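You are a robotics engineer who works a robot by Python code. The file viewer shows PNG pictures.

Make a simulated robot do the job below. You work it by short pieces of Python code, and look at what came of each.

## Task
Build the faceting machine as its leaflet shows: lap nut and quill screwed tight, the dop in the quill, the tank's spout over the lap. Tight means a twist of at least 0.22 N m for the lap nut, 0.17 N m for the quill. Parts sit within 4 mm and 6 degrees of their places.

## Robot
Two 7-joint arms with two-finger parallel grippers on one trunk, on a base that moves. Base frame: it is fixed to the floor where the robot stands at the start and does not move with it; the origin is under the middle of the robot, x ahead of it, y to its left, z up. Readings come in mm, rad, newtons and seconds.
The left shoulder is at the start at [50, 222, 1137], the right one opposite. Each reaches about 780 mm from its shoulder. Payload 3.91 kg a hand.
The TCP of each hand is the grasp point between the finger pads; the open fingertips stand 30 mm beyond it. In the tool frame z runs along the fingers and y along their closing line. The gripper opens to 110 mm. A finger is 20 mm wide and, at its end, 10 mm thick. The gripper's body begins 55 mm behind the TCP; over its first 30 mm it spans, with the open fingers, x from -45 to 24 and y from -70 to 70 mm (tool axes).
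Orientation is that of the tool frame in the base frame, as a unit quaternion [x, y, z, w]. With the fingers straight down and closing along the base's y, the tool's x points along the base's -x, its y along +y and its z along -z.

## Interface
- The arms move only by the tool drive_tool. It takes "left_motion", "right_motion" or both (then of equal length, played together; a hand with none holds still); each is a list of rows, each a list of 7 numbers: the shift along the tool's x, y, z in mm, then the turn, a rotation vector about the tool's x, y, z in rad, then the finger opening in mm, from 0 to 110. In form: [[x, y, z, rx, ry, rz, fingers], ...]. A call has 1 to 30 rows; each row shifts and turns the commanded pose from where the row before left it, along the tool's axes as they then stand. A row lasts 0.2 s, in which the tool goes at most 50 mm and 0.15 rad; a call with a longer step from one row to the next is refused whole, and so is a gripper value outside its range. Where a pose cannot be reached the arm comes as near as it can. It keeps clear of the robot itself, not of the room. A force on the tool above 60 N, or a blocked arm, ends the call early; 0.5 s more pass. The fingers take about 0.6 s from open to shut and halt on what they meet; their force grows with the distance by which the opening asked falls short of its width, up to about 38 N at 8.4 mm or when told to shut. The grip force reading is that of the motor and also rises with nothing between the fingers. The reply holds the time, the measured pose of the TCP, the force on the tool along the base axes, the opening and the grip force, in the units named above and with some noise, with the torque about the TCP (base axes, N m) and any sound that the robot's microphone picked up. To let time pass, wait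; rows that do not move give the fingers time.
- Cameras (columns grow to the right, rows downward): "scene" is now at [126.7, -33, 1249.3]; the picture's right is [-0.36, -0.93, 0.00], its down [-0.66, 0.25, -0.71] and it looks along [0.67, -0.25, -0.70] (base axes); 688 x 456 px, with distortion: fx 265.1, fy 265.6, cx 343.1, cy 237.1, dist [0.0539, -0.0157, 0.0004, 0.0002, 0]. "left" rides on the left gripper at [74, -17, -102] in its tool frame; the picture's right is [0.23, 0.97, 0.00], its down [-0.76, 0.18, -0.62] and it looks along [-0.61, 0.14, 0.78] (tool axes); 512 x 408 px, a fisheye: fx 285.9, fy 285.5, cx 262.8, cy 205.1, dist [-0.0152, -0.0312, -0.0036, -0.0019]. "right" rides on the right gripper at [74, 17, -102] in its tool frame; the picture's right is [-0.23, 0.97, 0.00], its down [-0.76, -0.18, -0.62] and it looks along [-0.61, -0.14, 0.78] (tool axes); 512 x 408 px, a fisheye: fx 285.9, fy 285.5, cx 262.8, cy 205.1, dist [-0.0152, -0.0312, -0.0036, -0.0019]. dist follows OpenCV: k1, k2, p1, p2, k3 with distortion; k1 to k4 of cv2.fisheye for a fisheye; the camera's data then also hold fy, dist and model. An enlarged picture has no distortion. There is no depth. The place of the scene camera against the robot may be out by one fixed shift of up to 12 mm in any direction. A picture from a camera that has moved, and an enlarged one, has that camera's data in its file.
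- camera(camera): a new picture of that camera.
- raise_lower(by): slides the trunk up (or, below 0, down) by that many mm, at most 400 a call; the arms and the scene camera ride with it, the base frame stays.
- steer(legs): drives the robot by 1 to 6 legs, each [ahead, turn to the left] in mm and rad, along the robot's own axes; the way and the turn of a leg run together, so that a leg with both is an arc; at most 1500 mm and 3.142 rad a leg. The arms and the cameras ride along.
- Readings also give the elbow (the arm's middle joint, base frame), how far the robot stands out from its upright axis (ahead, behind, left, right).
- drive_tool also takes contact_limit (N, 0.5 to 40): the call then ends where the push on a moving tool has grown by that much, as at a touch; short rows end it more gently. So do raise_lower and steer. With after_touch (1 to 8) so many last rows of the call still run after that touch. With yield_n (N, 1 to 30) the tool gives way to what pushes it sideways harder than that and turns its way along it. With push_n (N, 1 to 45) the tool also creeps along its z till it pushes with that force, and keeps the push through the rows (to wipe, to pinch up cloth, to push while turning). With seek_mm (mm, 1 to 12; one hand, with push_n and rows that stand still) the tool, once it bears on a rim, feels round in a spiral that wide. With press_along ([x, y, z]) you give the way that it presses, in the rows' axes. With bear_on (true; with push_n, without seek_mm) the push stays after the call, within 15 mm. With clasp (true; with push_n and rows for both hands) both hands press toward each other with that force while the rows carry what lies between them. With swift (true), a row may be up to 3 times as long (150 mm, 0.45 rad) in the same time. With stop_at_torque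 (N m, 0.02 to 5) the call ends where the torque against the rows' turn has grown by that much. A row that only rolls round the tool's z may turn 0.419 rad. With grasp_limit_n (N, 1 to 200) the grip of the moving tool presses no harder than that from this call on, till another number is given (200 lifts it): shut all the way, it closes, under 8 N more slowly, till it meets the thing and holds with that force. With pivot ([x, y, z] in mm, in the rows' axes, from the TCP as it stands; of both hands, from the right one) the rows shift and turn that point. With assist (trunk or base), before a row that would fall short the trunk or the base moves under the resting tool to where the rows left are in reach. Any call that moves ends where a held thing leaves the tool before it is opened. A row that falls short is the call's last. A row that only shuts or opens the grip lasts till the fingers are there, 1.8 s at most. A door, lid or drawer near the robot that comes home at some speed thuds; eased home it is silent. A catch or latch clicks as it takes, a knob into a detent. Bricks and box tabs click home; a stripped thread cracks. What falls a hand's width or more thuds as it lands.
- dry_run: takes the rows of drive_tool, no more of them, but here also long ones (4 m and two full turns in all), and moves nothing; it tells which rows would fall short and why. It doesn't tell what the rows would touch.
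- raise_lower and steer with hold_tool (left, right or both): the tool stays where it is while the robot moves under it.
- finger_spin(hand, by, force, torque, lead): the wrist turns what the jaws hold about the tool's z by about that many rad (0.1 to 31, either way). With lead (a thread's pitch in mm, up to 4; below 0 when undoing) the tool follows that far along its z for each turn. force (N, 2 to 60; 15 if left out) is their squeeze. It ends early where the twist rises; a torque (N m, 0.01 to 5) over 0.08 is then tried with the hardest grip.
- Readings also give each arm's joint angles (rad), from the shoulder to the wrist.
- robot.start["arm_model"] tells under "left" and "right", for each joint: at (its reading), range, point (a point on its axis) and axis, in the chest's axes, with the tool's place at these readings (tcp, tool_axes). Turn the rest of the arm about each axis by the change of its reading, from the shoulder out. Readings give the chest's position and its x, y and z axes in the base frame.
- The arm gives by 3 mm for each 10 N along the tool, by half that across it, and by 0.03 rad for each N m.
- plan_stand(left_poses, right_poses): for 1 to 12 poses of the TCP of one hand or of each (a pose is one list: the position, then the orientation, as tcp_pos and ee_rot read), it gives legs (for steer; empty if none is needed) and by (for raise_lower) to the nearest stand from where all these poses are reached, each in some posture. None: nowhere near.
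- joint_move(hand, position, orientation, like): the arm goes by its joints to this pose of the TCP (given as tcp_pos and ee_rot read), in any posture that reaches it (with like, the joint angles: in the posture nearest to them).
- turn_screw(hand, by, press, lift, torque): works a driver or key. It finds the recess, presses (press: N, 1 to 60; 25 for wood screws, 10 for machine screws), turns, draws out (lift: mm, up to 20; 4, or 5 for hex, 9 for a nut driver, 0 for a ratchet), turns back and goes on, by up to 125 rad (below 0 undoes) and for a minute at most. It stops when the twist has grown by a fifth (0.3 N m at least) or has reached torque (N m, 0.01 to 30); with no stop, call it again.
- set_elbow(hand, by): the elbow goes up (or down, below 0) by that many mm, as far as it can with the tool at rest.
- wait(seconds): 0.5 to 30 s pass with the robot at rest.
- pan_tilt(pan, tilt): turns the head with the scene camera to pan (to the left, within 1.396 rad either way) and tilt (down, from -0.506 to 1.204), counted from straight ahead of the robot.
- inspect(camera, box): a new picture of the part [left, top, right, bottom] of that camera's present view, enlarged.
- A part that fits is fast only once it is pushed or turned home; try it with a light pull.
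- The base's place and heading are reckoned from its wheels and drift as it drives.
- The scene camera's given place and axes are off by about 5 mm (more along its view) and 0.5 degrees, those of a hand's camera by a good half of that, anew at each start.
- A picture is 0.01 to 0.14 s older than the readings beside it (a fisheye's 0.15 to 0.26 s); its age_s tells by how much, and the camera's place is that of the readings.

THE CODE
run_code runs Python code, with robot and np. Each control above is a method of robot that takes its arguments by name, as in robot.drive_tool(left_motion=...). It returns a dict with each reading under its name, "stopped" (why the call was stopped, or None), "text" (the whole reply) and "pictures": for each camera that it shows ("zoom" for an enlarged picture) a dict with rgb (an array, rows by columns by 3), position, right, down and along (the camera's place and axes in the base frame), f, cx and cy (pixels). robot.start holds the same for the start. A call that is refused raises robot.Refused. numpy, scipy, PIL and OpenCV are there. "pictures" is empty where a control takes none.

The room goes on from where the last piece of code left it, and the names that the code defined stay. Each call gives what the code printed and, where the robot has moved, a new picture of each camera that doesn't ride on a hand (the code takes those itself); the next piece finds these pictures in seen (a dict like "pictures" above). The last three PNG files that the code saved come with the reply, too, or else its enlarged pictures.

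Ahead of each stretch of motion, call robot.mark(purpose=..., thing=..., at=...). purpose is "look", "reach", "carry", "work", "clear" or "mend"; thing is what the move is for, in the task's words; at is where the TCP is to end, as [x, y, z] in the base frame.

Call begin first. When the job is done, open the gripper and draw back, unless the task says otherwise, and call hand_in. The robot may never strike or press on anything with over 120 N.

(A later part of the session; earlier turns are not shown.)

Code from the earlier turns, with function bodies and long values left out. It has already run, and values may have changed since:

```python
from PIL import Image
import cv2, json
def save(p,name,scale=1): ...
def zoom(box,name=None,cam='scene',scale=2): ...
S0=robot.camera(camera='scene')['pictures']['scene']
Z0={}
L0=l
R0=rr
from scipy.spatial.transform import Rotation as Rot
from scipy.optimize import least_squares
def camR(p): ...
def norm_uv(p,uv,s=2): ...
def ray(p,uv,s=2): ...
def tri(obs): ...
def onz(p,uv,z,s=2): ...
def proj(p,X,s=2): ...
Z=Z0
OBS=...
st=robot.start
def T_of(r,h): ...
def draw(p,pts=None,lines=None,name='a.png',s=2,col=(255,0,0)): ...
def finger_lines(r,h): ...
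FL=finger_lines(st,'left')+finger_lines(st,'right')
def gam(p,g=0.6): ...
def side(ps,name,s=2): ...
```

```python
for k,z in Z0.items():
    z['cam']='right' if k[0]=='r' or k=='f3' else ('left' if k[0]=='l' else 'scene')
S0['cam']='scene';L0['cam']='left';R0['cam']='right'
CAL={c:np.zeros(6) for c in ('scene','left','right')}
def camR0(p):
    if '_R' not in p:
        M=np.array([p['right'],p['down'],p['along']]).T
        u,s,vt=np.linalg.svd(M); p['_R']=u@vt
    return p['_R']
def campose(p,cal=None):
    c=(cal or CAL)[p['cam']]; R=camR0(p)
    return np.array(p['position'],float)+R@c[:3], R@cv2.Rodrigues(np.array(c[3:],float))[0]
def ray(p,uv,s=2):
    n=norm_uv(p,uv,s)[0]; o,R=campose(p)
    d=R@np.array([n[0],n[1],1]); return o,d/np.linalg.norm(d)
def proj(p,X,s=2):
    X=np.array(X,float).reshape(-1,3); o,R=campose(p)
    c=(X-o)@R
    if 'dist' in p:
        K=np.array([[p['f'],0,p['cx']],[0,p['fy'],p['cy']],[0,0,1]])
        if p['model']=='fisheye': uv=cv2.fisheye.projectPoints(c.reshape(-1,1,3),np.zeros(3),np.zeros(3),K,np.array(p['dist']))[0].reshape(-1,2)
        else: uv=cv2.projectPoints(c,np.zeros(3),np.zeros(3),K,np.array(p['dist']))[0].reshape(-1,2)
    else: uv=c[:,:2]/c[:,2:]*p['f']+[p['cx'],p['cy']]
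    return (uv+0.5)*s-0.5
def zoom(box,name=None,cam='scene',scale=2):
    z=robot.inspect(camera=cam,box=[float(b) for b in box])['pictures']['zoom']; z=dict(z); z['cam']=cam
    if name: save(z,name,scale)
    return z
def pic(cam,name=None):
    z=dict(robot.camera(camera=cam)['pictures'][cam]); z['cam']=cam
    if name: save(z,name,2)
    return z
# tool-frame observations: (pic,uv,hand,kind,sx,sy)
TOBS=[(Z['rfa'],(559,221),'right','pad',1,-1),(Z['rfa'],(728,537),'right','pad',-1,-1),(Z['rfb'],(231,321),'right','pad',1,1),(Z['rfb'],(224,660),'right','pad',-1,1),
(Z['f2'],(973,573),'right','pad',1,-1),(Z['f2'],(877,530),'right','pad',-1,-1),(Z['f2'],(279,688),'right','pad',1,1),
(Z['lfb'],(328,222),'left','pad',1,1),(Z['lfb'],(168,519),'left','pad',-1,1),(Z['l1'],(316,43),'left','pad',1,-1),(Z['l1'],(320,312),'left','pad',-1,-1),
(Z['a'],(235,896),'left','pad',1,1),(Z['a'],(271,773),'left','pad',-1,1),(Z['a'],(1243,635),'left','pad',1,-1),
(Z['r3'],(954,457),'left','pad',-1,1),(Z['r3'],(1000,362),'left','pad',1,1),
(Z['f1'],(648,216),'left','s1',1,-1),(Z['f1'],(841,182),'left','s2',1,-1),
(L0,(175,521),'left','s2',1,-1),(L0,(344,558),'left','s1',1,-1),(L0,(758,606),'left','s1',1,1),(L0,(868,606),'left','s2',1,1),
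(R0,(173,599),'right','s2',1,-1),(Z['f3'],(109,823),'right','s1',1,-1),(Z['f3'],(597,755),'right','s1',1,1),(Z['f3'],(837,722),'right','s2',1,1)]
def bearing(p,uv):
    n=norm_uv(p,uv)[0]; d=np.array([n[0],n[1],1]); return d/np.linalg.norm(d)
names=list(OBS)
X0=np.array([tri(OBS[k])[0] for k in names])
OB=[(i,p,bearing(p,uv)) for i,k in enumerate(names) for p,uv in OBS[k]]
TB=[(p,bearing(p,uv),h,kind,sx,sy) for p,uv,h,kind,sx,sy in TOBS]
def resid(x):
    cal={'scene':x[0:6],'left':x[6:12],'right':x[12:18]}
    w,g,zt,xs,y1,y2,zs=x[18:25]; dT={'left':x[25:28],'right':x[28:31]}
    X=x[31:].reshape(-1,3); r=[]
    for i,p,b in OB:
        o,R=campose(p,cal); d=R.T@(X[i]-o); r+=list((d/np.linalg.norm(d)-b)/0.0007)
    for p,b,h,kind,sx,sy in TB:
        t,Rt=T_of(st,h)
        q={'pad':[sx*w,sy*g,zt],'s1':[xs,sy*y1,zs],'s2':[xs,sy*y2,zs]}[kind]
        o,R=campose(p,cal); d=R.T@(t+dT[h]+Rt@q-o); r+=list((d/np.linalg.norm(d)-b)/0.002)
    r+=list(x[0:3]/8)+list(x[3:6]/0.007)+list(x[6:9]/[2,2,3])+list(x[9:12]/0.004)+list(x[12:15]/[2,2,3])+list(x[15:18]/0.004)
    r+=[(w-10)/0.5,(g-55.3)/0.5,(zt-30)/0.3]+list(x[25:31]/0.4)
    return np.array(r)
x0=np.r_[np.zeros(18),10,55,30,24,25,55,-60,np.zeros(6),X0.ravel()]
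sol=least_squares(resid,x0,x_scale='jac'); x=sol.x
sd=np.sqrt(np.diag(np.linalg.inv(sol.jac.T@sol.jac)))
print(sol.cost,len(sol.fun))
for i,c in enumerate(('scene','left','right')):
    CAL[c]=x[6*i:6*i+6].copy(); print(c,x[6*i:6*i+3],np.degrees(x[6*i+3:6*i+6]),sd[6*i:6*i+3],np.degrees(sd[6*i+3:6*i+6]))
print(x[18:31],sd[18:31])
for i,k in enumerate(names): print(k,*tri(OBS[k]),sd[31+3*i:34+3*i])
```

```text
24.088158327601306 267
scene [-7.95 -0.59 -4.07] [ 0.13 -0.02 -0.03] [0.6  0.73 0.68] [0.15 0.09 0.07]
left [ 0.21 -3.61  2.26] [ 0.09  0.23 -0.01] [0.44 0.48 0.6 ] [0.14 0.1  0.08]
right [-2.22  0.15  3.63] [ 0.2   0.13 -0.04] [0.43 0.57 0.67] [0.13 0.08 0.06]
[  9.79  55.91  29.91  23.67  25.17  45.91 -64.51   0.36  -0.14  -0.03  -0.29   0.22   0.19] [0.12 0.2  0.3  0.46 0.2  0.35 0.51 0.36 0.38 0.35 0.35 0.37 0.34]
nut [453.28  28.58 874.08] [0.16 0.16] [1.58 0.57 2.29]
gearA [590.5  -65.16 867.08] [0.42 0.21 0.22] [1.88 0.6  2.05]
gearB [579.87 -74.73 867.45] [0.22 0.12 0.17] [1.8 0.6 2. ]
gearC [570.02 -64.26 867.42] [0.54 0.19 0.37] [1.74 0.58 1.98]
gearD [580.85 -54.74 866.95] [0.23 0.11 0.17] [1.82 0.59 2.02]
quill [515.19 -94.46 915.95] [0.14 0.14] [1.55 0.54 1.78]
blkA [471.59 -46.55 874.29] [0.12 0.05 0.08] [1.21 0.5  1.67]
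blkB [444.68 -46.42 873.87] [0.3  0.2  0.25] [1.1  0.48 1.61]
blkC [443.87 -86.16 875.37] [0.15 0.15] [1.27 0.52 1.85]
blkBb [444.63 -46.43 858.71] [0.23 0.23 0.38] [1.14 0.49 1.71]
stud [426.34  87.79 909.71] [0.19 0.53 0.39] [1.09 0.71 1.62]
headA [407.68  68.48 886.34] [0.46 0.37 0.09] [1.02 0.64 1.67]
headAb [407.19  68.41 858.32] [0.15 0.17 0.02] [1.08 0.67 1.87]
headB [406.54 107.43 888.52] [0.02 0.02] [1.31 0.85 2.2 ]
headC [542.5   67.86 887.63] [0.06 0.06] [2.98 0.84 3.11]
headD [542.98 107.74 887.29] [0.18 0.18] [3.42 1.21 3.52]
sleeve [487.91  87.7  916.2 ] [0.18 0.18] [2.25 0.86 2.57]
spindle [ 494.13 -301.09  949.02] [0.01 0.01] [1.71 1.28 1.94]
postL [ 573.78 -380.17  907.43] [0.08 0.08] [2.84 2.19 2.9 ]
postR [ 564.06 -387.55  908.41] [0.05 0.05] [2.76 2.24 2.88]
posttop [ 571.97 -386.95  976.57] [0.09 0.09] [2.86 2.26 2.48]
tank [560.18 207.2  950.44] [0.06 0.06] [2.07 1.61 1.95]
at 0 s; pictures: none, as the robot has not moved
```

```python
def fitc(P):
    P=np.array(P)[:,:2]
    A=np.c_[2*P,np.ones(len(P))]; s=np.linalg.lstsq(A,(P**2).sum(1),rcond=None)[0]
    c=s[:2]; r=np.sqrt(s[2]+c@c)
    so=least_squares(lambda x:np.linalg.norm(P-x[:2],axis=1)-x[2],np.r_[c,r])
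    return so.x[:2],round(so.x[2],2),round(float(np.std(so.fun)),2)
def circ(p,uvs,z): return fitc([onz(p,u,z) for u in uvs])
def ring(c,r,z,n=72):
    a=np.linspace(0,2*np.pi,n+1); return np.c_[c[0]+r*np.cos(a),c[1]+r*np.sin(a),np.full(n+1,z)]
ZB=858.5
print('pan bottom',circ(Z['a'],[(505,515),(580,532),(660,537),(760,525),(860,496),(960,446),(1040,385),(1085,330),(1102,285)],ZB))
for z in (890,892,894,896,898,900): print('pan rim',z,circ(Z['a'],[(437,228),(395,280),(374,335),(385,385),(420,420),(490,443),(600,452),(700,440),(800,413),(900,370),(1000,297),(1050,240),(1071,190),(1015,103)],z))
for z in (866,868,870,872): print('pan ring in',z,circ(Z['a'],[(674,325),(700,285),(760,257),(820,249),(862,280),(835,320),(780,346),(720,355),(685,346)],z))
lapuv=[(362,148),(420,93),(500,61),(610,43),(700,52),(765,85),(791,135),(770,190),(700,245),(600,278),(520,284),(440,274),(392,256)]
for z in (870,880,885,890,895,900): print('lap',z,circ(Z['b'],lapuv,z),onz(Z['b'],(574,153),z))
pl1=[(439,636),(460,595),(500,572),(550,562),(650,575),(700,612),(721,660),(700,698),(650,718),(590,722),(520,707),(465,678)]
pl2=[(346,390),(370,340),(440,317),(510,336),(558,405),(540,455),(480,483),(400,467),(360,430)]
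for z in (922,924,926,928,930): print('platen',z,circ(Z['e'],pl1,z),circ(Z['r2'],pl2,z))
print('platen bottom',circ(Z['e'],[(431,715),(460,757),(520,787),(590,799),(660,788),(705,757)],908))
print('socket bottom',circ(Z['f'],[(398,722),(420,760),(480,793),(550,808),(610,801),(645,778)],908))
for z in (944,946,948,950): print('socket',z,circ(Z['f'],[(452,580),(480,548),(550,538),(640,558),(700,598),(711,630),(680,661),(620,669),(540,653),(480,622)],z))
for k,u in dict(FL=(340,765),FR=(1200,590),BL=(170,387),BR=(840,283),L1=(135,420),L2=(280,735),R1=(1210,550),R2=(1000,380)).items(): print(k,onz(Z['d'],u,907))
for u in [(60,423),(566,248),(300,163),(463,166),(75,403),(361,304),(296,163),(318,195),(460,164)]: print(u,onz(S0,u,853,1))
Z0['lap']=zoom([232,160,312,215],'a.png');save(gam(Z0['lap'],0.5),'a.png',2)
```

```text
pan bottom (array([730.36, 156.41]), np.float64(94.93), 0.44)
pan rim 890 (array([731.87, 157.34]), np.float64(95.18), 0.69)
pan rim 892 (array([728.54, 156.34]), np.float64(94.65), 0.69)
pan rim 894 (array([725.2 , 155.33]), np.float64(94.13), 0.68)
pan rim 896 (array([721.87, 154.33]), np.float64(93.6), 0.68)
pan rim 898 (array([718.53, 153.33]), np.float64(93.08), 0.68)
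pan rim 900 (array([715.2 , 152.32]), np.float64(92.55), 0.67)
pan ring in 866 (array([734.49, 157.97]), np.float64(26.71), 0.47)
pan ring in 868 (array([731.35, 157.03]), np.float64(26.57), 0.46)
pan ring in 870 (array([728.21, 156.08]), np.float64(26.43), 0.46)
pan ring in 872 (array([725.07, 155.14]), np.float64(26.29), 0.46)
lap 870 (array([751.97, -55.67]), np.float64(80.96), 0.75) [752.45 -55.77 870.  ]
lap 880 (array([735.63, -54.86]), np.float64(78.85), 0.73) [736.11 -54.96 880.  ]
lap 885 (array([727.47, -54.46]), np.float64(77.79), 0.72) [727.94 -54.55 885.  ]
lap 890 (array([719.3 , -54.05]), np.float64(76.73), 0.71) [719.77 -54.14 890.  ]
lap 895 (array([711.14, -53.65]), np.float64(75.67), 0.7) [711.6  -53.74 895.  ]
lap 900 (array([702.97, -53.24]), np.float64(74.61), 0.69) [703.42 -53.33 900.  ]
platen 922 (array([ 494.65, -300.76]), np.float64(24.62), 0.6) (array([ 493.98, -300.9 ]), np.float64(23.91), 0.2)
platen 924 (array([ 492.43, -299.09]), np.float64(24.47), 0.59) (array([ 492.58, -300.14]), np.float64(23.78), 0.2)
platen 926 (array([ 490.2 , -297.42]), np.float64(24.32), 0.59) (array([ 491.18, -299.37]), np.float64(23.66), 0.2)
platen 928 (array([ 487.98, -295.75]), np.float64(24.17), 0.59) (array([ 489.78, -298.61]), np.float64(23.53), 0.2)
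platen 930 (array([ 485.76, -294.08]), np.float64(24.02), 0.58) (array([ 488.38, -297.84]), np.float64(23.41), 0.2)
platen bottom (array([ 492.76, -299.9 ]), np.float64(26.11), 0.15)
socket bottom (array([ 489.91, -495.42]), np.float64(26.09), 0.23)
socket 944 (array([ 488.86, -494.41]), np.float64(25.94), 0.21)
socket 946 (array([ 486.52, -491.37]), np.float64(25.77), 0.21)
socket 948 (array([ 484.17, -488.32]), np.float64(25.6), 0.21)
socket 950 (array([ 481.83, -485.28]), np.float64(25.43), 0.2)
FL [ 394.01 -193.26  907.  ]
FR [ 360.45 -516.71  907.  ]
BL [ 610.   -221.17  907.  ]
BR [ 579.69 -540.6   907.  ]
L1 [ 592.87 -199.06  907.  ]
L2 [ 412.5  -180.98  907.  ]
R1 [ 375.82 -538.72  907.  ]
R2 [ 490.84 -549.89  907.  ]
(60, 423) [328.48 269.57 853.  ]
(566, 248) [ 320.48 -577.83  853.  ]
(300, 163) [ 850.15 -161.43  853.  ]
(463, 166) [ 661.05 -601.06  853.  ]
(75, 403) [347.35 259.22 853.  ]
(361, 304) [ 345.4  -140.35  853.  ]
(296, 163) [ 854.28 -150.24  853.  ]
(318, 195) [ 675.6  -164.18  853.  ]
(460, 164) [ 673.69 -600.48  853.  ]
at 0 s; pictures: a.png
```

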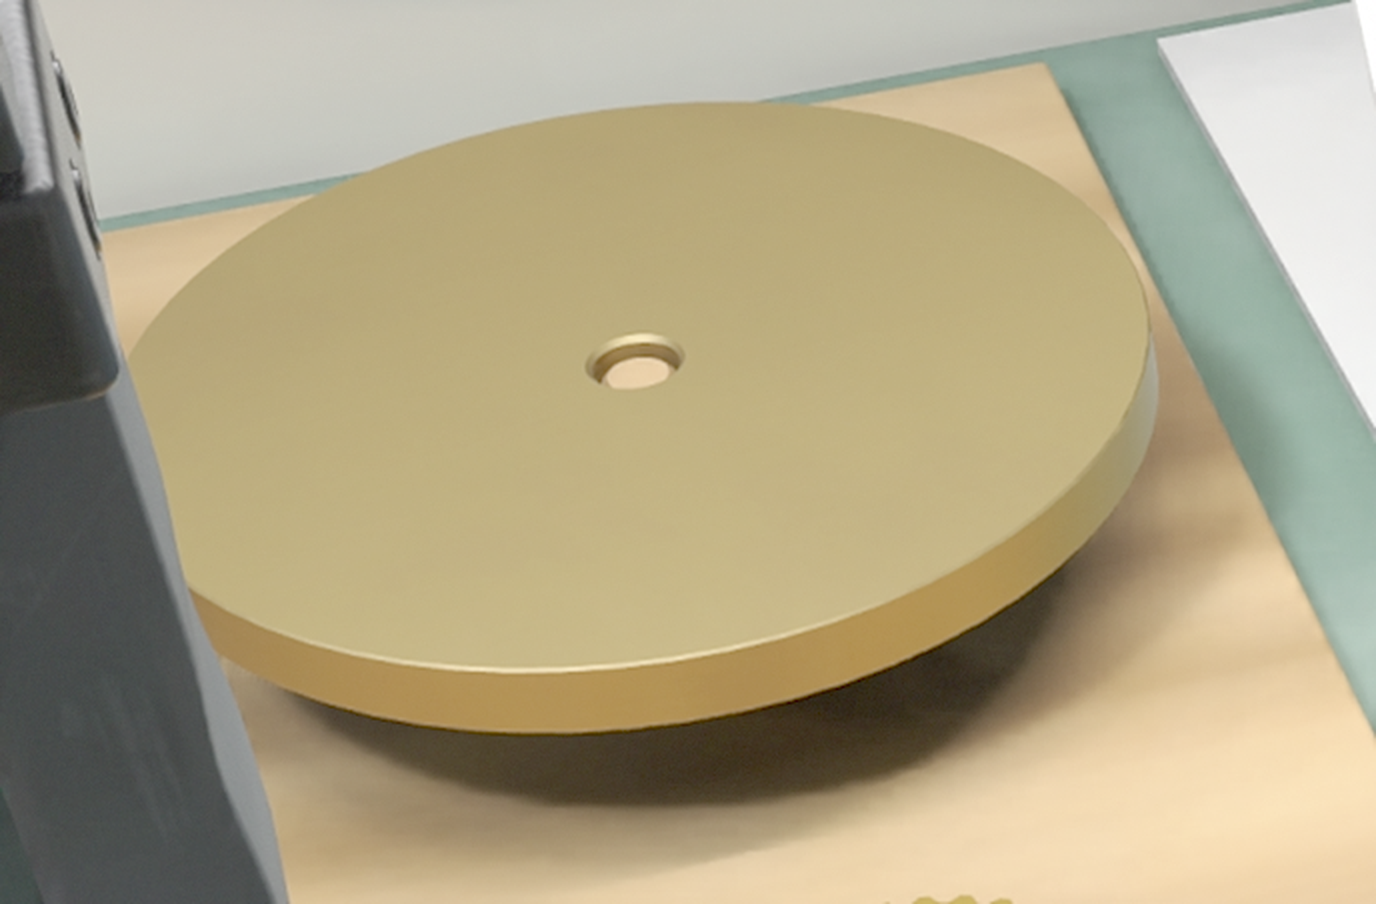

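```python
Z0['fl']=zoom([130,0,400,120],cam='right');save(gam(Z0['fl'],0.55),'a.png',2)
Z0['fl2']=zoom([100,260,600,456]);save(gam(Z0['fl2'],0.55),'b.png',2)
AM=st['arm_model']
def fk(h,q,all=False):
    m=AM[h]; R=np.eye(3); t=np.zeros(3); pts=[];ax=[]
    for i in range(7):
        a=np.array(m['axis'][i]);a=a/np.linalg.norm(a);p=np.array(m['point'][i])
        pts.append(R@p+t);ax.append(R@a)
        Ri=cv2.Rodrigues(a*(q[i]-m['at'][i]))[0]
        t=R@(p-Ri@p)+t;R=R@Ri
    P=R@np.array(m['tcp'])+t; Rt=R@np.array(m['tool_axes']).T
    return (P,Rt,np.array(pts),np.array(ax)) if all else (P,Rt)
for h in ('left','right'):
    P=np.array(AM[h]['point']); print(np.linalg.norm(P[3]-P[1]),np.linalg.norm(P[5]-P[3]),np.linalg.norm(np.array(AM[h]['tcp'])-P[5]))
    print(fk(h,np.zeros(7),True))
lr=[(235,1020),(300,962),(400,916),(520,897),(620,913),(690,955),(712,985)]
for z in (890,895,898,900,903): print('lap',z,circ(Z['b'],lapuv,z),circ(Z['r1'],lr,z),[round(float(np.linalg.norm(onz(Z['r1'],u,z)[:2]-circ(Z['b'],lapuv,z)[0])),1) for u in lr])
```

```text
298.3300856434027 288.6429108777834 190.00002631578766
(array([  49.96,  222.34, -775.61]), array([[-1.,  0., -0.],
       [ 0.,  1.,  0.],
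       [ 0.,  0., -1.]]), array([[  50.  ,  157.8 ,    0.  ],
       [  50.  ,  222.2 ,    0.  ],
       [  49.97,  222.27,  -89.28],
       [  70.04,  222.32, -297.66],
       [  50.13,  222.27, -389.76],
       [  50.04,  222.27, -585.61],
       [  49.96,  222.27, -640.61]]), array([[ 0., -1.,  0.],
       [ 1.,  0.,  0.],
       [-0.,  0.,  1.],
       [-0., -1.,  0.],
       [ 0.,  0.,  1.],
       [-0., -1., -0.],
       [ 0., -0.,  1.]]))
298.27996915649567 288.6660527322186 190.00002631578766
(array([  50.12, -222.21, -775.58]), array([[-1.,  0.,  0.],
       [ 0.,  1., -0.],
       [-0., -0., -1.]]), array([[  50.  , -157.8 ,    0.  ],
       [  50.  , -222.2 ,    0.  ],
       [  50.03, -222.29,  -89.32],
       [  70.1 , -222.2 , -297.61],
       [  50.14, -222.21, -389.75],
       [  50.11, -222.21, -585.58],
       [  50.14, -222.22, -640.58]]), array([[ 0., -1.,  0.],
       [-1.,  0., -0.],
       [ 0., -0., -1.],
       [ 0., -1.,  0.],
       [ 0., -0., -1.],
       [-0., -1.,  0.],
       [ 0., -0., -1.]]))
lap 890 (array([719.3 , -54.05]), np.float64(76.73), 0.71) (array([720.43, -56.04]), np.float64(79.91), 0.17) [81.1, 80.0, 78.9, 78.6, 78.0, 77.6, 77.5]
lap 895 (array([711.14, -53.65]), np.float64(75.67), 0.7) (array([714.47, -57.22]), np.float64(78.94), 0.17) [80.3, 78.2, 76.2, 75.1, 74.3, 74.2, 74.3]
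lap 898 (array([706.24, -53.41]), np.float64(75.04), 0.7) (array([710.9 , -57.93]), np.float64(78.37), 0.17) [79.8, 77.2, 74.6, 73.0, 72.1, 72.1, 72.4]
lap 900 (array([702.97, -53.24]), np.float64(74.61), 0.69) (array([708.52, -58.4 ]), np.float64(77.98), 0.17) [79.5, 76.5, 73.5, 71.7, 70.6, 70.7, 71.1]
lap 903 (array([698.08, -53.  ]), np.float64(73.98), 0.69) (array([704.95, -59.11]), np.float64(77.41), 0.17) [79.2, 75.5, 71.9, 69.6, 68.4, 68.6, 69.3]
at 0 s; pictures: a.png, b.png
```

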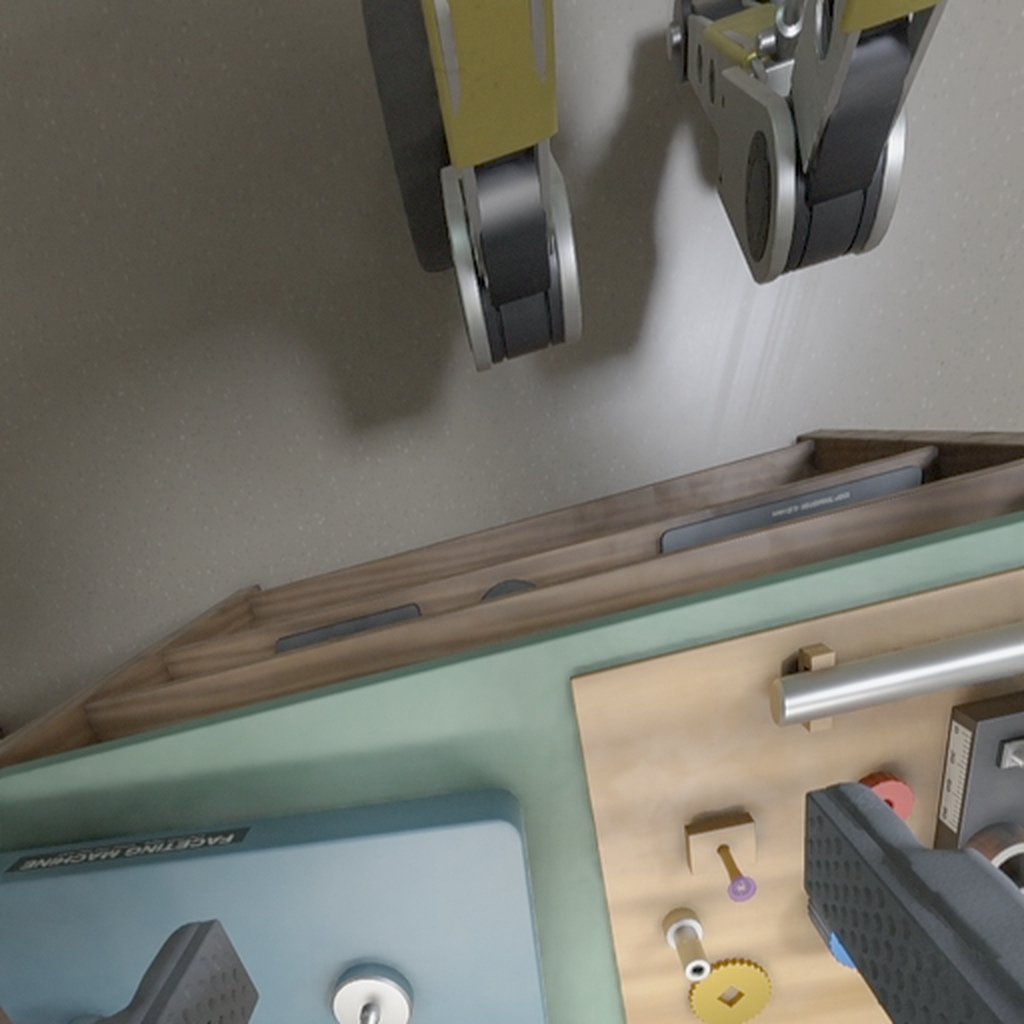

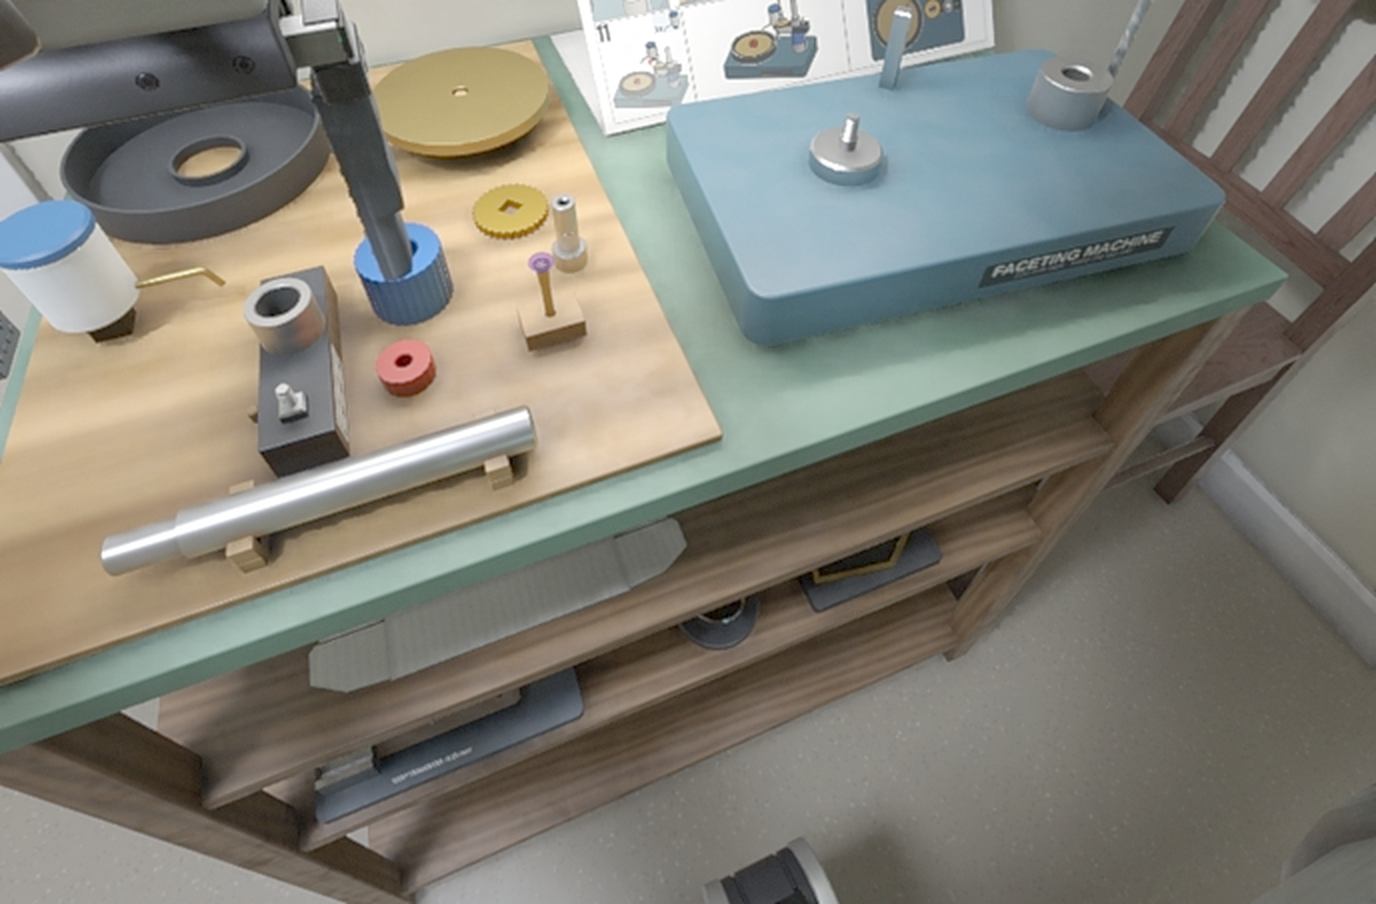

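```python
print('knee',tri([(Z['fl'],(525,352)),(Z['fl2'],(760,858))]))
print('leg foot R',tri([(Z['fl'],(257,585)),(Z['fl2'],(950,661))]),onz(Z['fl'],(257,585),0),onz(Z['fl2'],(950,661),0))
print('leg foot L',onz(Z['fl'],(806,430),0),onz(Z['fl2'],(408,902),0))
print('shelf1',tri([(Z['fl'],(88,707)),(Z['fl2'],(1110,438))]))
print('shelf2',tri([(Z['fl'],(165,658)),(Z['fl2'],(1040,530))]))
print('shelf3',tri([(Z['fl'],(252,598)),(Z['fl2'],(958,640))]))
def Rtool(z,y):
    z=np.array(z,float);z/=np.linalg.norm(z);y=np.array(y,float);y-=z*(y@z);y/=np.linalg.norm(y)
    return np.array([np.cross(y,z),y,z]).T
def pose(p,R): return [float(v) for v in p]+[float(v) for v in Rot.from_matrix(R).as_quat()]
def Rz(a): return Rot.from_euler('z',a,degrees=True).as_matrix()
def Rx(a): return Rot.from_euler('x',a,degrees=True).as_matrix()
def Ry(a): return Rot.from_euler('y',a,degrees=True).as_matrix()
RD=Rtool([0,0,-1],[0,1,0])
def clasp_pose(c,ztop,yaw,th=15,g=25,pitch=0,rad=75,depth=6):
    out={}
    for h,s in (('left',1),('right',-1)):
        R=Rz(yaw)@Ry(-pitch)@Rx(-s*th)@RD
        cp=np.r_[c[:2],ztop-depth]+Rz(yaw)@np.array([0,s*rad,0])
        out[h]=(cp-R@np.array([0,s*g/2,30]),R)
    return out
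a=clasp_pose([706,-53],898,0);b=clasp_pose([493,-300],932.5,-20)
print(a)
for L,Rr in (([a],[a]),([a,b],[a,b])):
    print(robot.plan_stand(left_poses=[pose(*x['left']) for x in L],right_poses=[pose(*x['right']) for x in Rr]))
```

```text
knee (array([ 185.53, -122.99,  484.03]), array([0.36, 0.36]))
leg foot R (array([ 327.4 , -547.05,   24.36]), array([0.01, 0.01])) [ 329.33 -554.53    0.  ] [ 331.37 -557.41    0.  ]
leg foot L [327.37 252.52   0.  ] [339.86 247.62   0.  ]
shelf1 (array([ 329.08, -529.03,  650.18]), array([0.92, 0.92]))
shelf2 (array([ 334.09, -538.9 ,  448.95]), array([0.11, 0.11]))
shelf3 (array([ 331.56, -531.74,  120.98]), array([1.53, 1.53]))
{'left': (array([706.  ,  17.69, 924.21]), array([[-1.  ,  0.  ,  0.  ],
       [ 0.  ,  0.97, -0.26],
       [ 0.  , -0.26, -0.97]])), 'right': (array([ 706.  , -123.69,  924.21]), array([[-1.  ,  0.  ,  0.  ],
       [ 0.  ,  0.97,  0.26],
       [ 0.  ,  0.26, -0.97]]))}
{'stopped': None, 'text': 'legs: None\nby: None', 'legs': None, 'by': None, 'pictures': {}}
{'stopped': None, 'text': 'legs: None\nby: None', 'legs': None, 'by': None, 'pictures': {}}
at 0 s; pictures: scene
```

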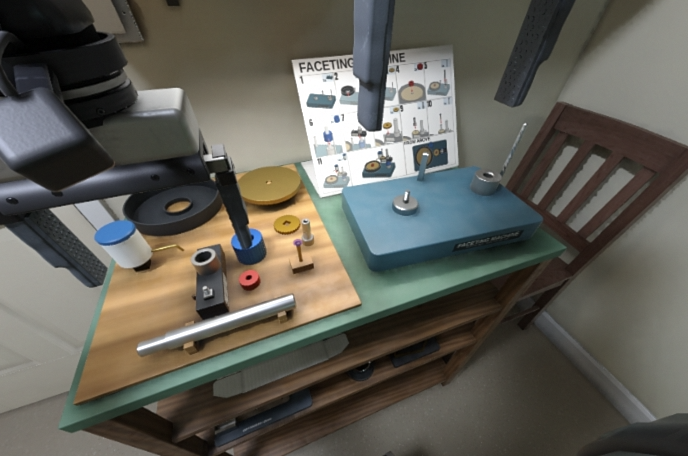

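```python
def circ2(obs,z0=900):
    rays=[ray(p,u) for p,us in obs for u in us]
    def f(x): return [np.linalg.norm((o+d*(x[2]-o[2])/d[2])[:2]-x[:2])-x[3] for o,d in rays]
    c,r,_=circ(obs[0][0],obs[0][1],z0)
    so=least_squares(f,np.r_[c,z0,r]); return so.x,round(float(np.std(so.fun)),2)
print('nut top',circ(Z['l1'],[(712,305),(735,260),(810,232),(880,262),(911,325),(885,382),(820,405),(745,375)],874.5),circ(Z['c'],[(805,318),(835,265),(890,244),(935,265),(944,292),(910,338),(860,352),(820,342)],874.5))
print('nut bot',circ(Z['c'],[(826,367),(850,383),(880,387),(920,372),(945,348),(956,320)],ZB),circ(Z['l1'],[(735,228),(765,201),(820,188),(870,203),(905,237),(916,275)],ZB))
print('collar bot',circ(Z['b'],[(362,690),(395,719),(440,729),(490,717),(535,682),(558,635)],ZB),circ(Z['l1'],[(590,505),(640,466),(705,453),(780,475),(840,525),(861,580)],ZB))
for z in (904,906,908,910): print('collar top',z,circ(Z['l1'],[(520,700),(560,630),(660,599),(770,632),(835,725),(800,805),(700,837),(590,805)],z),circ(Z['l1'],[(601,712),(625,677),(675,664),(730,682),(757,728),(735,768),(685,781),(628,760)],z),circ(Z['b'],[(313,570),(340,612),(400,621),(470,600),(515,560),(525,525),(500,487),(455,475)],z))
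print('sleeve',circ(Z['l2'],[(398,785),(435,720),(525,693),(610,725),(642,790),(605,857),(520,883),(435,853)],916),circ(Z['l2'],[(433,787),(460,742),(523,724),(585,746),(608,790),(582,838),(520,857),(458,836)],916))
print('gear',circ(Z['l1'],[(120,718),(160,655),(240,635),(350,675),(416,765),(380,835),(300,855),(180,810)],867))
print('quill top',circ(Z['r1'],[(274,632),(285,611),(310,602),(335,612),(341,630),(328,651),(303,658),(282,650)],916),'bot',circ(Z['b'],[(803,570),(815,590),(842,599),(870,590),(887,565)],ZB))
print('gem',circ2([(Z['r1'],[(385,425),(395,398),(425,386),(452,395),(461,415),(448,442),(415,454),(393,445)]),(Z['b'],[(741,575),(750,556),(772,547),(795,554),(804,572),(795,592),(772,599),(748,592)])]))
print('dop hole',tri([(Z['r1'],(373,317)),(Z['b'],(796,698))]))
print('mast top end',tri([(Z['r3'],(66,505)),(Z['c'],(1191,459)),(Z['l3'],(95,362))]))
print('mast tenon end',tri([(Z['r3'],(633,378)),(Z['c'],(146,782)),(Z['l3'],(931,553))]))
print('mast step',tri([(Z['r3'],(540,398)),(Z['c'],(336,725)),(Z['l3'],(808,527))]))
print('spout root',tri([(Z['a'],(581,645)),(Z['r3'],(519,793))]))
for z in (880,885,890): print('spout knee',onz(Z['a'],(581,645),z),onz(Z['a'],(760,607),z))
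for z in (948,950,952): print('tank lid',circ(Z['a'],[(173,545),(200,485),(280,437),(380,418),(440,432),(462,465),(420,530),(330,575),(240,587),(190,572)],z),circ(Z['r3'],[(600,870),(620,825),(680,795),(725,802),(737,825),(715,862),(650,893),(612,890)],z))
print('tank foot',[onz(Z['a'],u,ZB) for u in [(472,801),(569,776),(579,716)]])
for z in (1040,1050,1060,1070): print('rod',onz(Z['f'],(942,94),z))
print('post top',[onz(Z['r2'],u,976.5) for u in [(173,846),(209,864),(194,884),(158,868)]],[onz(Z['e'],u,976.5) for u in [(783,94),(832,101),(843,83),(795,76)]])
for z in (930,932,934): print('shoulder',onz(Z['e'],(592,603),z))
print('lap bottom edge',[ (z,circ(Z['lap'],[(215,660),(300,700),(420,726),(560,735),(720,718),(880,668),(1020,590),(1120,495),(1158,400)],z)) for z in (884,886,888)])
print('lap top edge',[ (z,circ(Z['lap'],[(130,355),(220,260),(350,180),(520,120),(700,101),(880,120),(1030,175),(1125,260),(1148,340),(1100,460),(980,560),(800,638),(540,672),(350,652),(200,595)],z)) for z in (894,896,898)])
```

```text
nut top (array([452.83,  28.93]), np.float64(16.59), 0.13) (array([452.31,  28.42]), np.float64(16.74), 0.29)
nut bot (array([454.13,  28.89]), np.float64(17.0), 0.17) (array([452.79,  28.65]), np.float64(16.52), 0.13)
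collar bot (array([522.88,  17.86]), np.float64(27.43), 0.53) (array([522.2 ,  17.81]), np.float64(27.42), 0.25)
collar top 904 (array([521.17,  18.12]), np.float64(27.46), 0.14) (array([521.21,  18.21]), np.float64(13.58), 0.14) (array([520.67,  17.84]), np.float64(27.77), 0.33)
collar top 906 (array([519.37,  18.29]), np.float64(27.27), 0.14) (array([519.4 ,  18.38]), np.float64(13.49), 0.14) (array([518.41,  17.6 ]), np.float64(27.61), 0.33)
collar top 908 (array([517.57,  18.46]), np.float64(27.08), 0.14) (array([517.6 ,  18.55]), np.float64(13.39), 0.13) (array([516.16,  17.36]), np.float64(27.45), 0.33)
collar top 910 (array([515.76,  18.63]), np.float64(26.89), 0.14) (array([515.8 ,  18.72]), np.float64(13.3), 0.13) (array([513.9 ,  17.11]), np.float64(27.29), 0.33)
sleeve (array([488.58,  87.78]), np.float64(18.97), 0.14) (array([488.77,  87.82]), np.float64(13.49), 0.05)
gear (array([580.14, -64.32]), np.float64(28.78), 0.45)
quill top (array([515.42, -94.25]), np.float64(8.15), 0.25) bot (array([516.75, -94.43]), np.float64(12.43), 0.22)
gem (array([461.7 , -66.06, 919.09,   8.55]), 0.45)
dop hole (array([458.35, -66.31, 874.36]), array([0.05, 0.05]))
mast top end (array([375.11, -34.95, 879.63]), array([0.7 , 0.38, 0.56]))
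mast tenon end (array([373.33, 176.68, 885.46]), array([0.98, 0.88, 0.24]))
mast step (array([372.97, 142.86, 885.89]), array([1.11, 1.58, 0.58]))
spout root (array([563.95, 182.16, 890.31]), array([0.4, 0.4]))
spout knee [575.87 187.65 880.  ] [574.34 146.47 880.  ]
spout knee [569.85 184.8  885.  ] [568.34 144.18 885.  ]
spout knee [563.83 181.95 890.  ] [562.34 141.88 890.  ]
tank lid (array([563.37, 207.95]), np.float64(27.96), 1.17) (array([562.55, 208.23]), np.float64(27.66), 1.36)
tank lid (array([560.5 , 206.43]), np.float64(27.77), 1.16) (array([560.66, 206.21]), np.float64(27.5), 1.35)
tank lid (array([557.64, 204.9 ]), np.float64(27.59), 1.16) (array([558.78, 204.18]), np.float64(27.35), 1.34)
tank foot [array([553.03, 218.91, 858.5 ]), array([553.34, 197.51, 858.5 ]), array([574.38, 197.49, 858.5 ])]
rod [ 499.28 -546.89 1040.  ]
rod [ 481.77 -522.33 1050.  ]
rod [ 464.27 -497.76 1060.  ]
rod [ 446.77 -473.2  1070.  ]
post top [array([ 564.76, -386.65,  976.5 ]), array([ 572.63, -381.03,  976.5 ]), array([ 578.54, -387.37,  976.5 ]), array([ 571.21, -393.28,  976.5 ])] [array([ 572.21, -380.07,  976.5 ]), array([ 566.46, -387.28,  976.5 ]), array([ 571.93, -393.4 ,  976.5 ]), array([ 577.69, -386.33,  976.5 ])]
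shoulder [ 494.59 -301.38  930.  ]
shoulder [ 492.31 -299.66  932.  ]
shoulder [ 490.04 -297.95  934.  ]
lap bottom edge [(884, (array([712.89, -52.81]), np.float64(76.65), 0.35)), (886, (array([709.71, -52.66]), np.float64(76.24), 0.35)), (888, (array([706.54, -52.51]), np.float64(75.82), 0.35))]
lap top edge [(894, (array([712.21, -53.61]), np.float64(75.8), 0.85)), (896, (array([708.95, -53.45]), np.float64(75.38), 0.84)), (898, (array([705.69, -53.28]), np.float64(74.96), 0.84))]
at 0 s; pictures: none, as the robot has not moved
```

```python
LIM=np.array(AM['left']['range'])
U=np.array([20,0,-297.6]);F=np.array([-20,0,-288.])
def ry(a): c,s=np.cos(a),np.sin(a); return np.array([[c,0,s],[0,1,0],[-s,0,c]])
MIR=np.diag([1,-1,1.])
PS=np.linspace(-np.pi,np.pi,90,endpoint=False)
def ik_all(h,P,R,stand):
    bx,by,psi,cz=stand
    Rb=Rz(psi); P=Rb.T@(np.array(P,float)-[bx,by,cz]); R=Rb.T@R
    if h=='right': P=MIR@P; R=MIR@R@MIR
    W=P-190*R[:,2]-[50,222.2,0]; d=np.linalg.norm(W)
    lu,lf=np.linalg.norm(U),np.linalg.norm(F)
    c=(d*d-lu*lu-lf*lf)/(2*lu*lf)
    if abs(c)>1: return np.zeros((0,7)),np.zeros(0),np.zeros((0,3))
    q4=np.arccos(c)+np.arctan2(20,297.6)+np.arctan2(20,288)
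    w0=U+ry(-q4)@F
    a=w0/np.linalg.norm(w0);b=W/d;v=np.cross(a,b)
    R0_=cv2.Rodrigues(v/max(np.linalg.norm(v),1e-9)*np.arctan2(np.linalg.norm(v),a@b))[0]
    Rs=Rot.from_rotvec(PS[:,None]*b).as_matrix()@R0_
    q2=np.arcsin(-Rs[:,1,2]);q1=-np.arctan2(Rs[:,0,2],Rs[:,2,2]);q3=np.arctan2(Rs[:,1,0],Rs[:,1,1])
    Rw=np.transpose(Rs@ry(-q4),(0,2,1))@(R@RD.T)
    be=np.arccos(np.clip(Rw[:,2,2],-1,1));q5=np.arctan2(Rw[:,1,2],Rw[:,0,2]);q7=np.arctan2(Rw[:,2,1],-Rw[:,2,0])
    wrap=lambda x:(x+np.pi)%(2*np.pi)-np.pi
    Q=np.r_[np.c_[q1,q2,q3,np.full(len(PS),q4),q5,-be,q7],np.c_[q1,q2,q3,np.full(len(PS),q4),wrap(q5+np.pi),be,wrap(q7+np.pi)]]
    E=np.r_[Rs@U,Rs@U]+[50,222.2,0]
    lo=LIM[:,0].copy();lo[3]=0.3
    m=np.minimum(Q-lo,LIM[:,1]-Q).min(1)
    return Q,m,E
def marg(h,P,R,stand,pos6=True):
    Q,m,E=ik_all(h,P,R,stand)
    if len(m)==0: return -1
    if pos6: m=m[len(PS):]
    return m.max()
def ikbest(h,P,R,stand):
    Q,m,E=ik_all(h,P,R,stand)
    if len(m)==0: return None
    i=len(PS)+m[len(PS):].argmax(); return Q[i],m[i],E[i]
for h in ('left','right'):
    q,m,E=ikbest(h,*T_of(st,h),(0,0,0,1137.3)); print(q,m,fk(h,q)[0])
def Rg(az,tilt,flip=False):
    # hand leans to the azimuth az (deg), by tilt from upright; camera on the upper side unless flip
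    a=np.radians(az);t=np.radians(tilt)
    u=np.array([np.cos(a),np.sin(a),0]); z=-u*np.sin(t)+np.array([0,0,-np.cos(t)])
    x=-u*np.cos(t)+np.array([0,0,np.sin(t)])
    if flip: x=-x
    return np.array([x,np.cross(z,x),z]).T
def G(pt,R,off=20): return np.array(pt,float)-off*R[:,2],R
def dirv(a): return np.array([np.cos(np.radians(a)),np.sin(np.radians(a)),0])
def evalstand(S,verbose=False):
    out={}
    out['lap']=max((min(max(min(marg(h,*clasp_pose([706,-53],898,y,pitch=p)[h],S) for h in('left','right')) for y in (-30,-15,0,15)),
                        max(min(marg(h,*clasp_pose([493,-300],932,y,pitch=p)[h],S) for h in('left','right')) for y in (-30,-15,0,15))),p) for p in (0,))
    def vert(h,pt): return max(marg(h,*G(pt,Rg(a,0)),S) for a in (0,120,240))
    for k,a,b in (('nut',[453,29,869],[493,-300,945]),('quill',[515,-94,900],[497,-434,1090]),('pan',[636,156,880],[430,-230,930])):
        out[k]=max((min(vert(h,a),vert(h,b)),h) for h in ('left','right'))
    out['head']=max((min(marg(h,*G([452,88,876],Rg(180,t,f)),S),marg(h,*G([494,-460,1140],Rg(84,t,f)),S),marg(h,*G([494,-460,1003],Rg(84,t,f)),S)),h,t,f) for h in('left','right') for t,f in ((45,False),(30,True)))
    return out
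import time;t0=time.time()
for cz in (1137,1230):
  for bx,by,psi in [(100,0,0),(130,0,0),(160,0,0),(130,0,-10),(160,0,-10),(160,0,-20),(130,-60,0),(160,-60,0),(160,-100,0),(160,-150,0),(160,-200,0),(160,-30,-10),(160,-50,-20)]:
    o=evalstand((bx,by,psi,cz)); print((bx,by,psi,cz),{k:(round(float(v[0]),2),)+tuple(v[1:]) for k,v in o.items()})
print(time.time()-t0)
```

```text
[ 2.26  0.47 -1.81  1.96 -0.97  1.44 -1.76] 0.552951806265511 [335.74  60.14 -44.05]
[ 2.67  0.77 -1.93  1.95 -0.71  1.73 -2.04] 0.27927315056837254 [ 297.26 -169.59   69.36]
(100, 0, 0, 1137) {'lap': (0.05, 0), 'nut': (0.52, 'right'), 'quill': (0.31, 'right'), 'pan': (-0.12, 'left'), 'head': (0.17, 'right', 45, False)}
(130, 0, 0, 1137) {'lap': (0.07, 0), 'nut': (0.4, 'right'), 'quill': (0.29, 'right'), 'pan': (-0.11, 'left'), 'head': (0.17, 'right', 45, False)}
(160, 0, 0, 1137) {'lap': (0.08, 0), 'nut': (0.28, 'right'), 'quill': (0.27, 'right'), 'pan': (-0.03, 'right'), 'head': (0.15, 'right', 45, False)}
(130, 0, -10, 1137) {'lap': (0.29, 0), 'nut': (0.4, 'right'), 'quill': (0.31, 'right'), 'pan': (0.1, 'left'), 'head': (0.17, 'right', 30, True)}
(160, 0, -10, 1137) {'lap': (0.29, 0), 'nut': (0.4, 'right'), 'quill': (0.26, 'right'), 'pan': (0.08, 'left'), 'head': (0.15, 'right', 30, True)}
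(160, 0, -20, 1137) {'lap': (0.38, 0), 'nut': (0.24, 'right'), 'quill': (0.37, 'right'), 'pan': (0.27, 'left'), 'head': (0.09, 'right', 45, False)}
(130, -60, 0, 1137) {'lap': (0.29, 0), 'nut': (0.36, 'right'), 'quill': (0.21, 'right'), 'pan': (0.11, 'left'), 'head': (0.08, 'right', 30, True)}
(160, -60, 0, 1137) {'lap': (0.29, 0), 'nut': (0.25, 'right'), 'quill': (0.17, 'right'), 'pan': (0.09, 'left'), 'head': (0.04, 'right', 45, False)}
(160, -100, 0, 1137) {'lap': (0.4, 0), 'nut': (0.25, 'right'), 'quill': (0.24, 'right'), 'pan': (0.22, 'left'), 'head': (-0.02, 'right', 30, True)}
(160, -150, 0, 1137) {'lap': (0.38, 0), 'nut': (0.13, 'left'), 'quill': (0.32, 'right'), 'pan': (0.39, 'left'), 'head': (-0.19, 'right', 30, True)}
(160, -200, 0, 1137) {'lap': (0.32, 0), 'nut': (0.11, 'left'), 'quill': (0.33, 'right'), 'pan': (0.45, 'left'), 'head': (-0.17, 'left', 30, True)}
(160, -30, -10, 1137) {'lap': (0.39, 0), 'nut': (0.31, 'right'), 'quill': (0.3, 'right'), 'pan': (0.18, 'left'), 'head': (0.07, 'right', 45, False)}
(160, -50, -20, 1137) {'lap': (0.25, 0), 'nut': (0.07, 'right'), 'quill': (0.4, 'right'), 'pan': (0.43, 'left'), 'head': (-0.05, 'right', 45, False)}
(100, 0, 0, 1230) {'lap': (-1.0, 0), 'nut': (0.55, 'right'), 'quill': (0.33, 'right'), 'pan': (-0.13, 'left'), 'head': (0.18, 'right', 45, False)}
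(130, 0, 0, 1230) {'lap': (0.06, 0), 'nut': (0.43, 'right'), 'quill': (0.3, 'right'), 'pan': (-0.11, 'left'), 'head': (0.18, 'right', 45, False)}
(160, 0, 0, 1230) {'lap': (0.07, 0), 'nut': (0.32, 'right'), 'quill': (0.31, 'right'), 'pan': (-0.11, 'left'), 'head': (0.17, 'right', 45, False)}
(130, 0, -10, 1230) {'lap': (0.24, 0), 'nut': (0.41, 'right'), 'quill': (0.44, 'right'), 'pan': (0.1, 'left'), 'head': (0.21, 'right', 30, True)}
(160, 0, -10, 1230) {'lap': (0.27, 0), 'nut': (0.42, 'right'), 'quill': (0.39, 'right'), 'pan': (0.08, 'left'), 'head': (0.19, 'right', 30, True)}
(160, 0, -20, 1230) {'lap': (0.32, 0), 'nut': (0.26, 'right'), 'quill': (0.49, 'right'), 'pan': (0.28, 'left'), 'head': (0.21, 'right', 45, False)}
(130, -60, 0, 1230) {'lap': (0.28, 0), 'nut': (0.39, 'right'), 'quill': (0.33, 'right'), 'pan': (0.11, 'left'), 'head': (0.14, 'right', 30, True)}
(160, -60, 0, 1230) {'lap': (0.29, 0), 'nut': (0.28, 'right'), 'quill': (0.26, 'right'), 'pan': (0.1, 'left'), 'head': (0.09, 'right', 30, True)}
(160, -100, 0, 1230) {'lap': (0.36, 0), 'nut': (0.26, 'right'), 'quill': (0.36, 'right'), 'pan': (0.24, 'left'), 'head': (0.04, 'right', 45, False)}
(160, -150, 0, 1230) {'lap': (0.42, 0), 'nut': (0.18, 'left'), 'quill': (0.31, 'right'), 'pan': (0.4, 'left'), 'head': (0.03, 'left', 45, False)}
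(160, -200, 0, 1230) {'lap': (0.27, 0), 'nut': (0.25, 'left'), 'quill': (0.29, 'right'), 'pan': (0.5, 'left'), 'head': (0.06, 'left', 45, False)}
(160, -30, -10, 1230) {'lap': (0.37, 0), 'nut': (0.32, 'right'), 'quill': (0.42, 'right'), 'pan': (0.18, 'left'), 'head': (0.17, 'right', 45, False)}
(160, -50, -20, 1230) {'lap': (0.19, 0), 'nut': (0.13, 'left'), 'quill': (0.42, 'right'), 'pan': (0.43, 'left'), 'head': (0.06, 'right', 45, False)}
0.323559045791626
at 0 s; pictures: none, as the robot has not moved
```

```python
robot.mark(purpose='reach',thing='splash pan',at=[636,156,905])
r=robot.raise_lower(by=85); last=r
print(r['text'])
Z1={}
Z1['fl']=zoom([130,0,400,120],cam='right');save(gam(Z1['fl'],0.55),'a.png',2)
Z1['fl2']=zoom([100,260,600,456]);save(gam(Z1['fl2'],0.55),'b.png',2)
Z1['fl3']=zoom([100,0,400,120],cam='left');save(gam(Z1['fl3'],0.55),'c.png',2)
```

```text
clock: 1.6
left_tcp_pos: [336.4, 61.1, 1177.9]
left_ee_rot: [0.0, 1.0, 0.0, 0.0]
left_wrist_force: [0.6, -0.3, -0.3]
left_moment: [-0.01, -0.01, 0.05]
left_finger_gap: 109.8
left_finger_force: 0.1
left_joint angles: [1.864, 0.475, -1.372, 1.955, -1.197, 1.772, -1.595]
left_elbow: [310.9, 341.9, 1302.9]
right_tcp_pos: [297.2, -168.4, 1291.1]
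right_ee_rot: [0.0, 1.0, 0.0, 0.0]
right_wrist_force: [0.1, -0.2, 0.3]
right_moment: [0.02, -0.01, 0.03]
right_finger_gap: 109.9
right_finger_force: 0.0
right_joint angles: [2.14, 0.777, -1.274, 1.946, -0.874, 2.009, -1.745]
right_elbow: [233.4, -416.0, 1347.2]
trunk travel left (down, up): [-464.0, 19.0]
robot x, y, heading: [1.9, -1.7, -0.0]
stands out: [387.0, 293.0, 401.0, 483.0]
chest position: [-0.5, 0.1, 1219.9]
chest axes: [[1.0, 0.0, -0.0002], [0.0, 1.0, 0.0], [0.0002, 0.0, 1.0]]
head pan, tilt: [-0.363, 0.777]
at 2 s; pictures: scene, a.png, b.png, c.png
```

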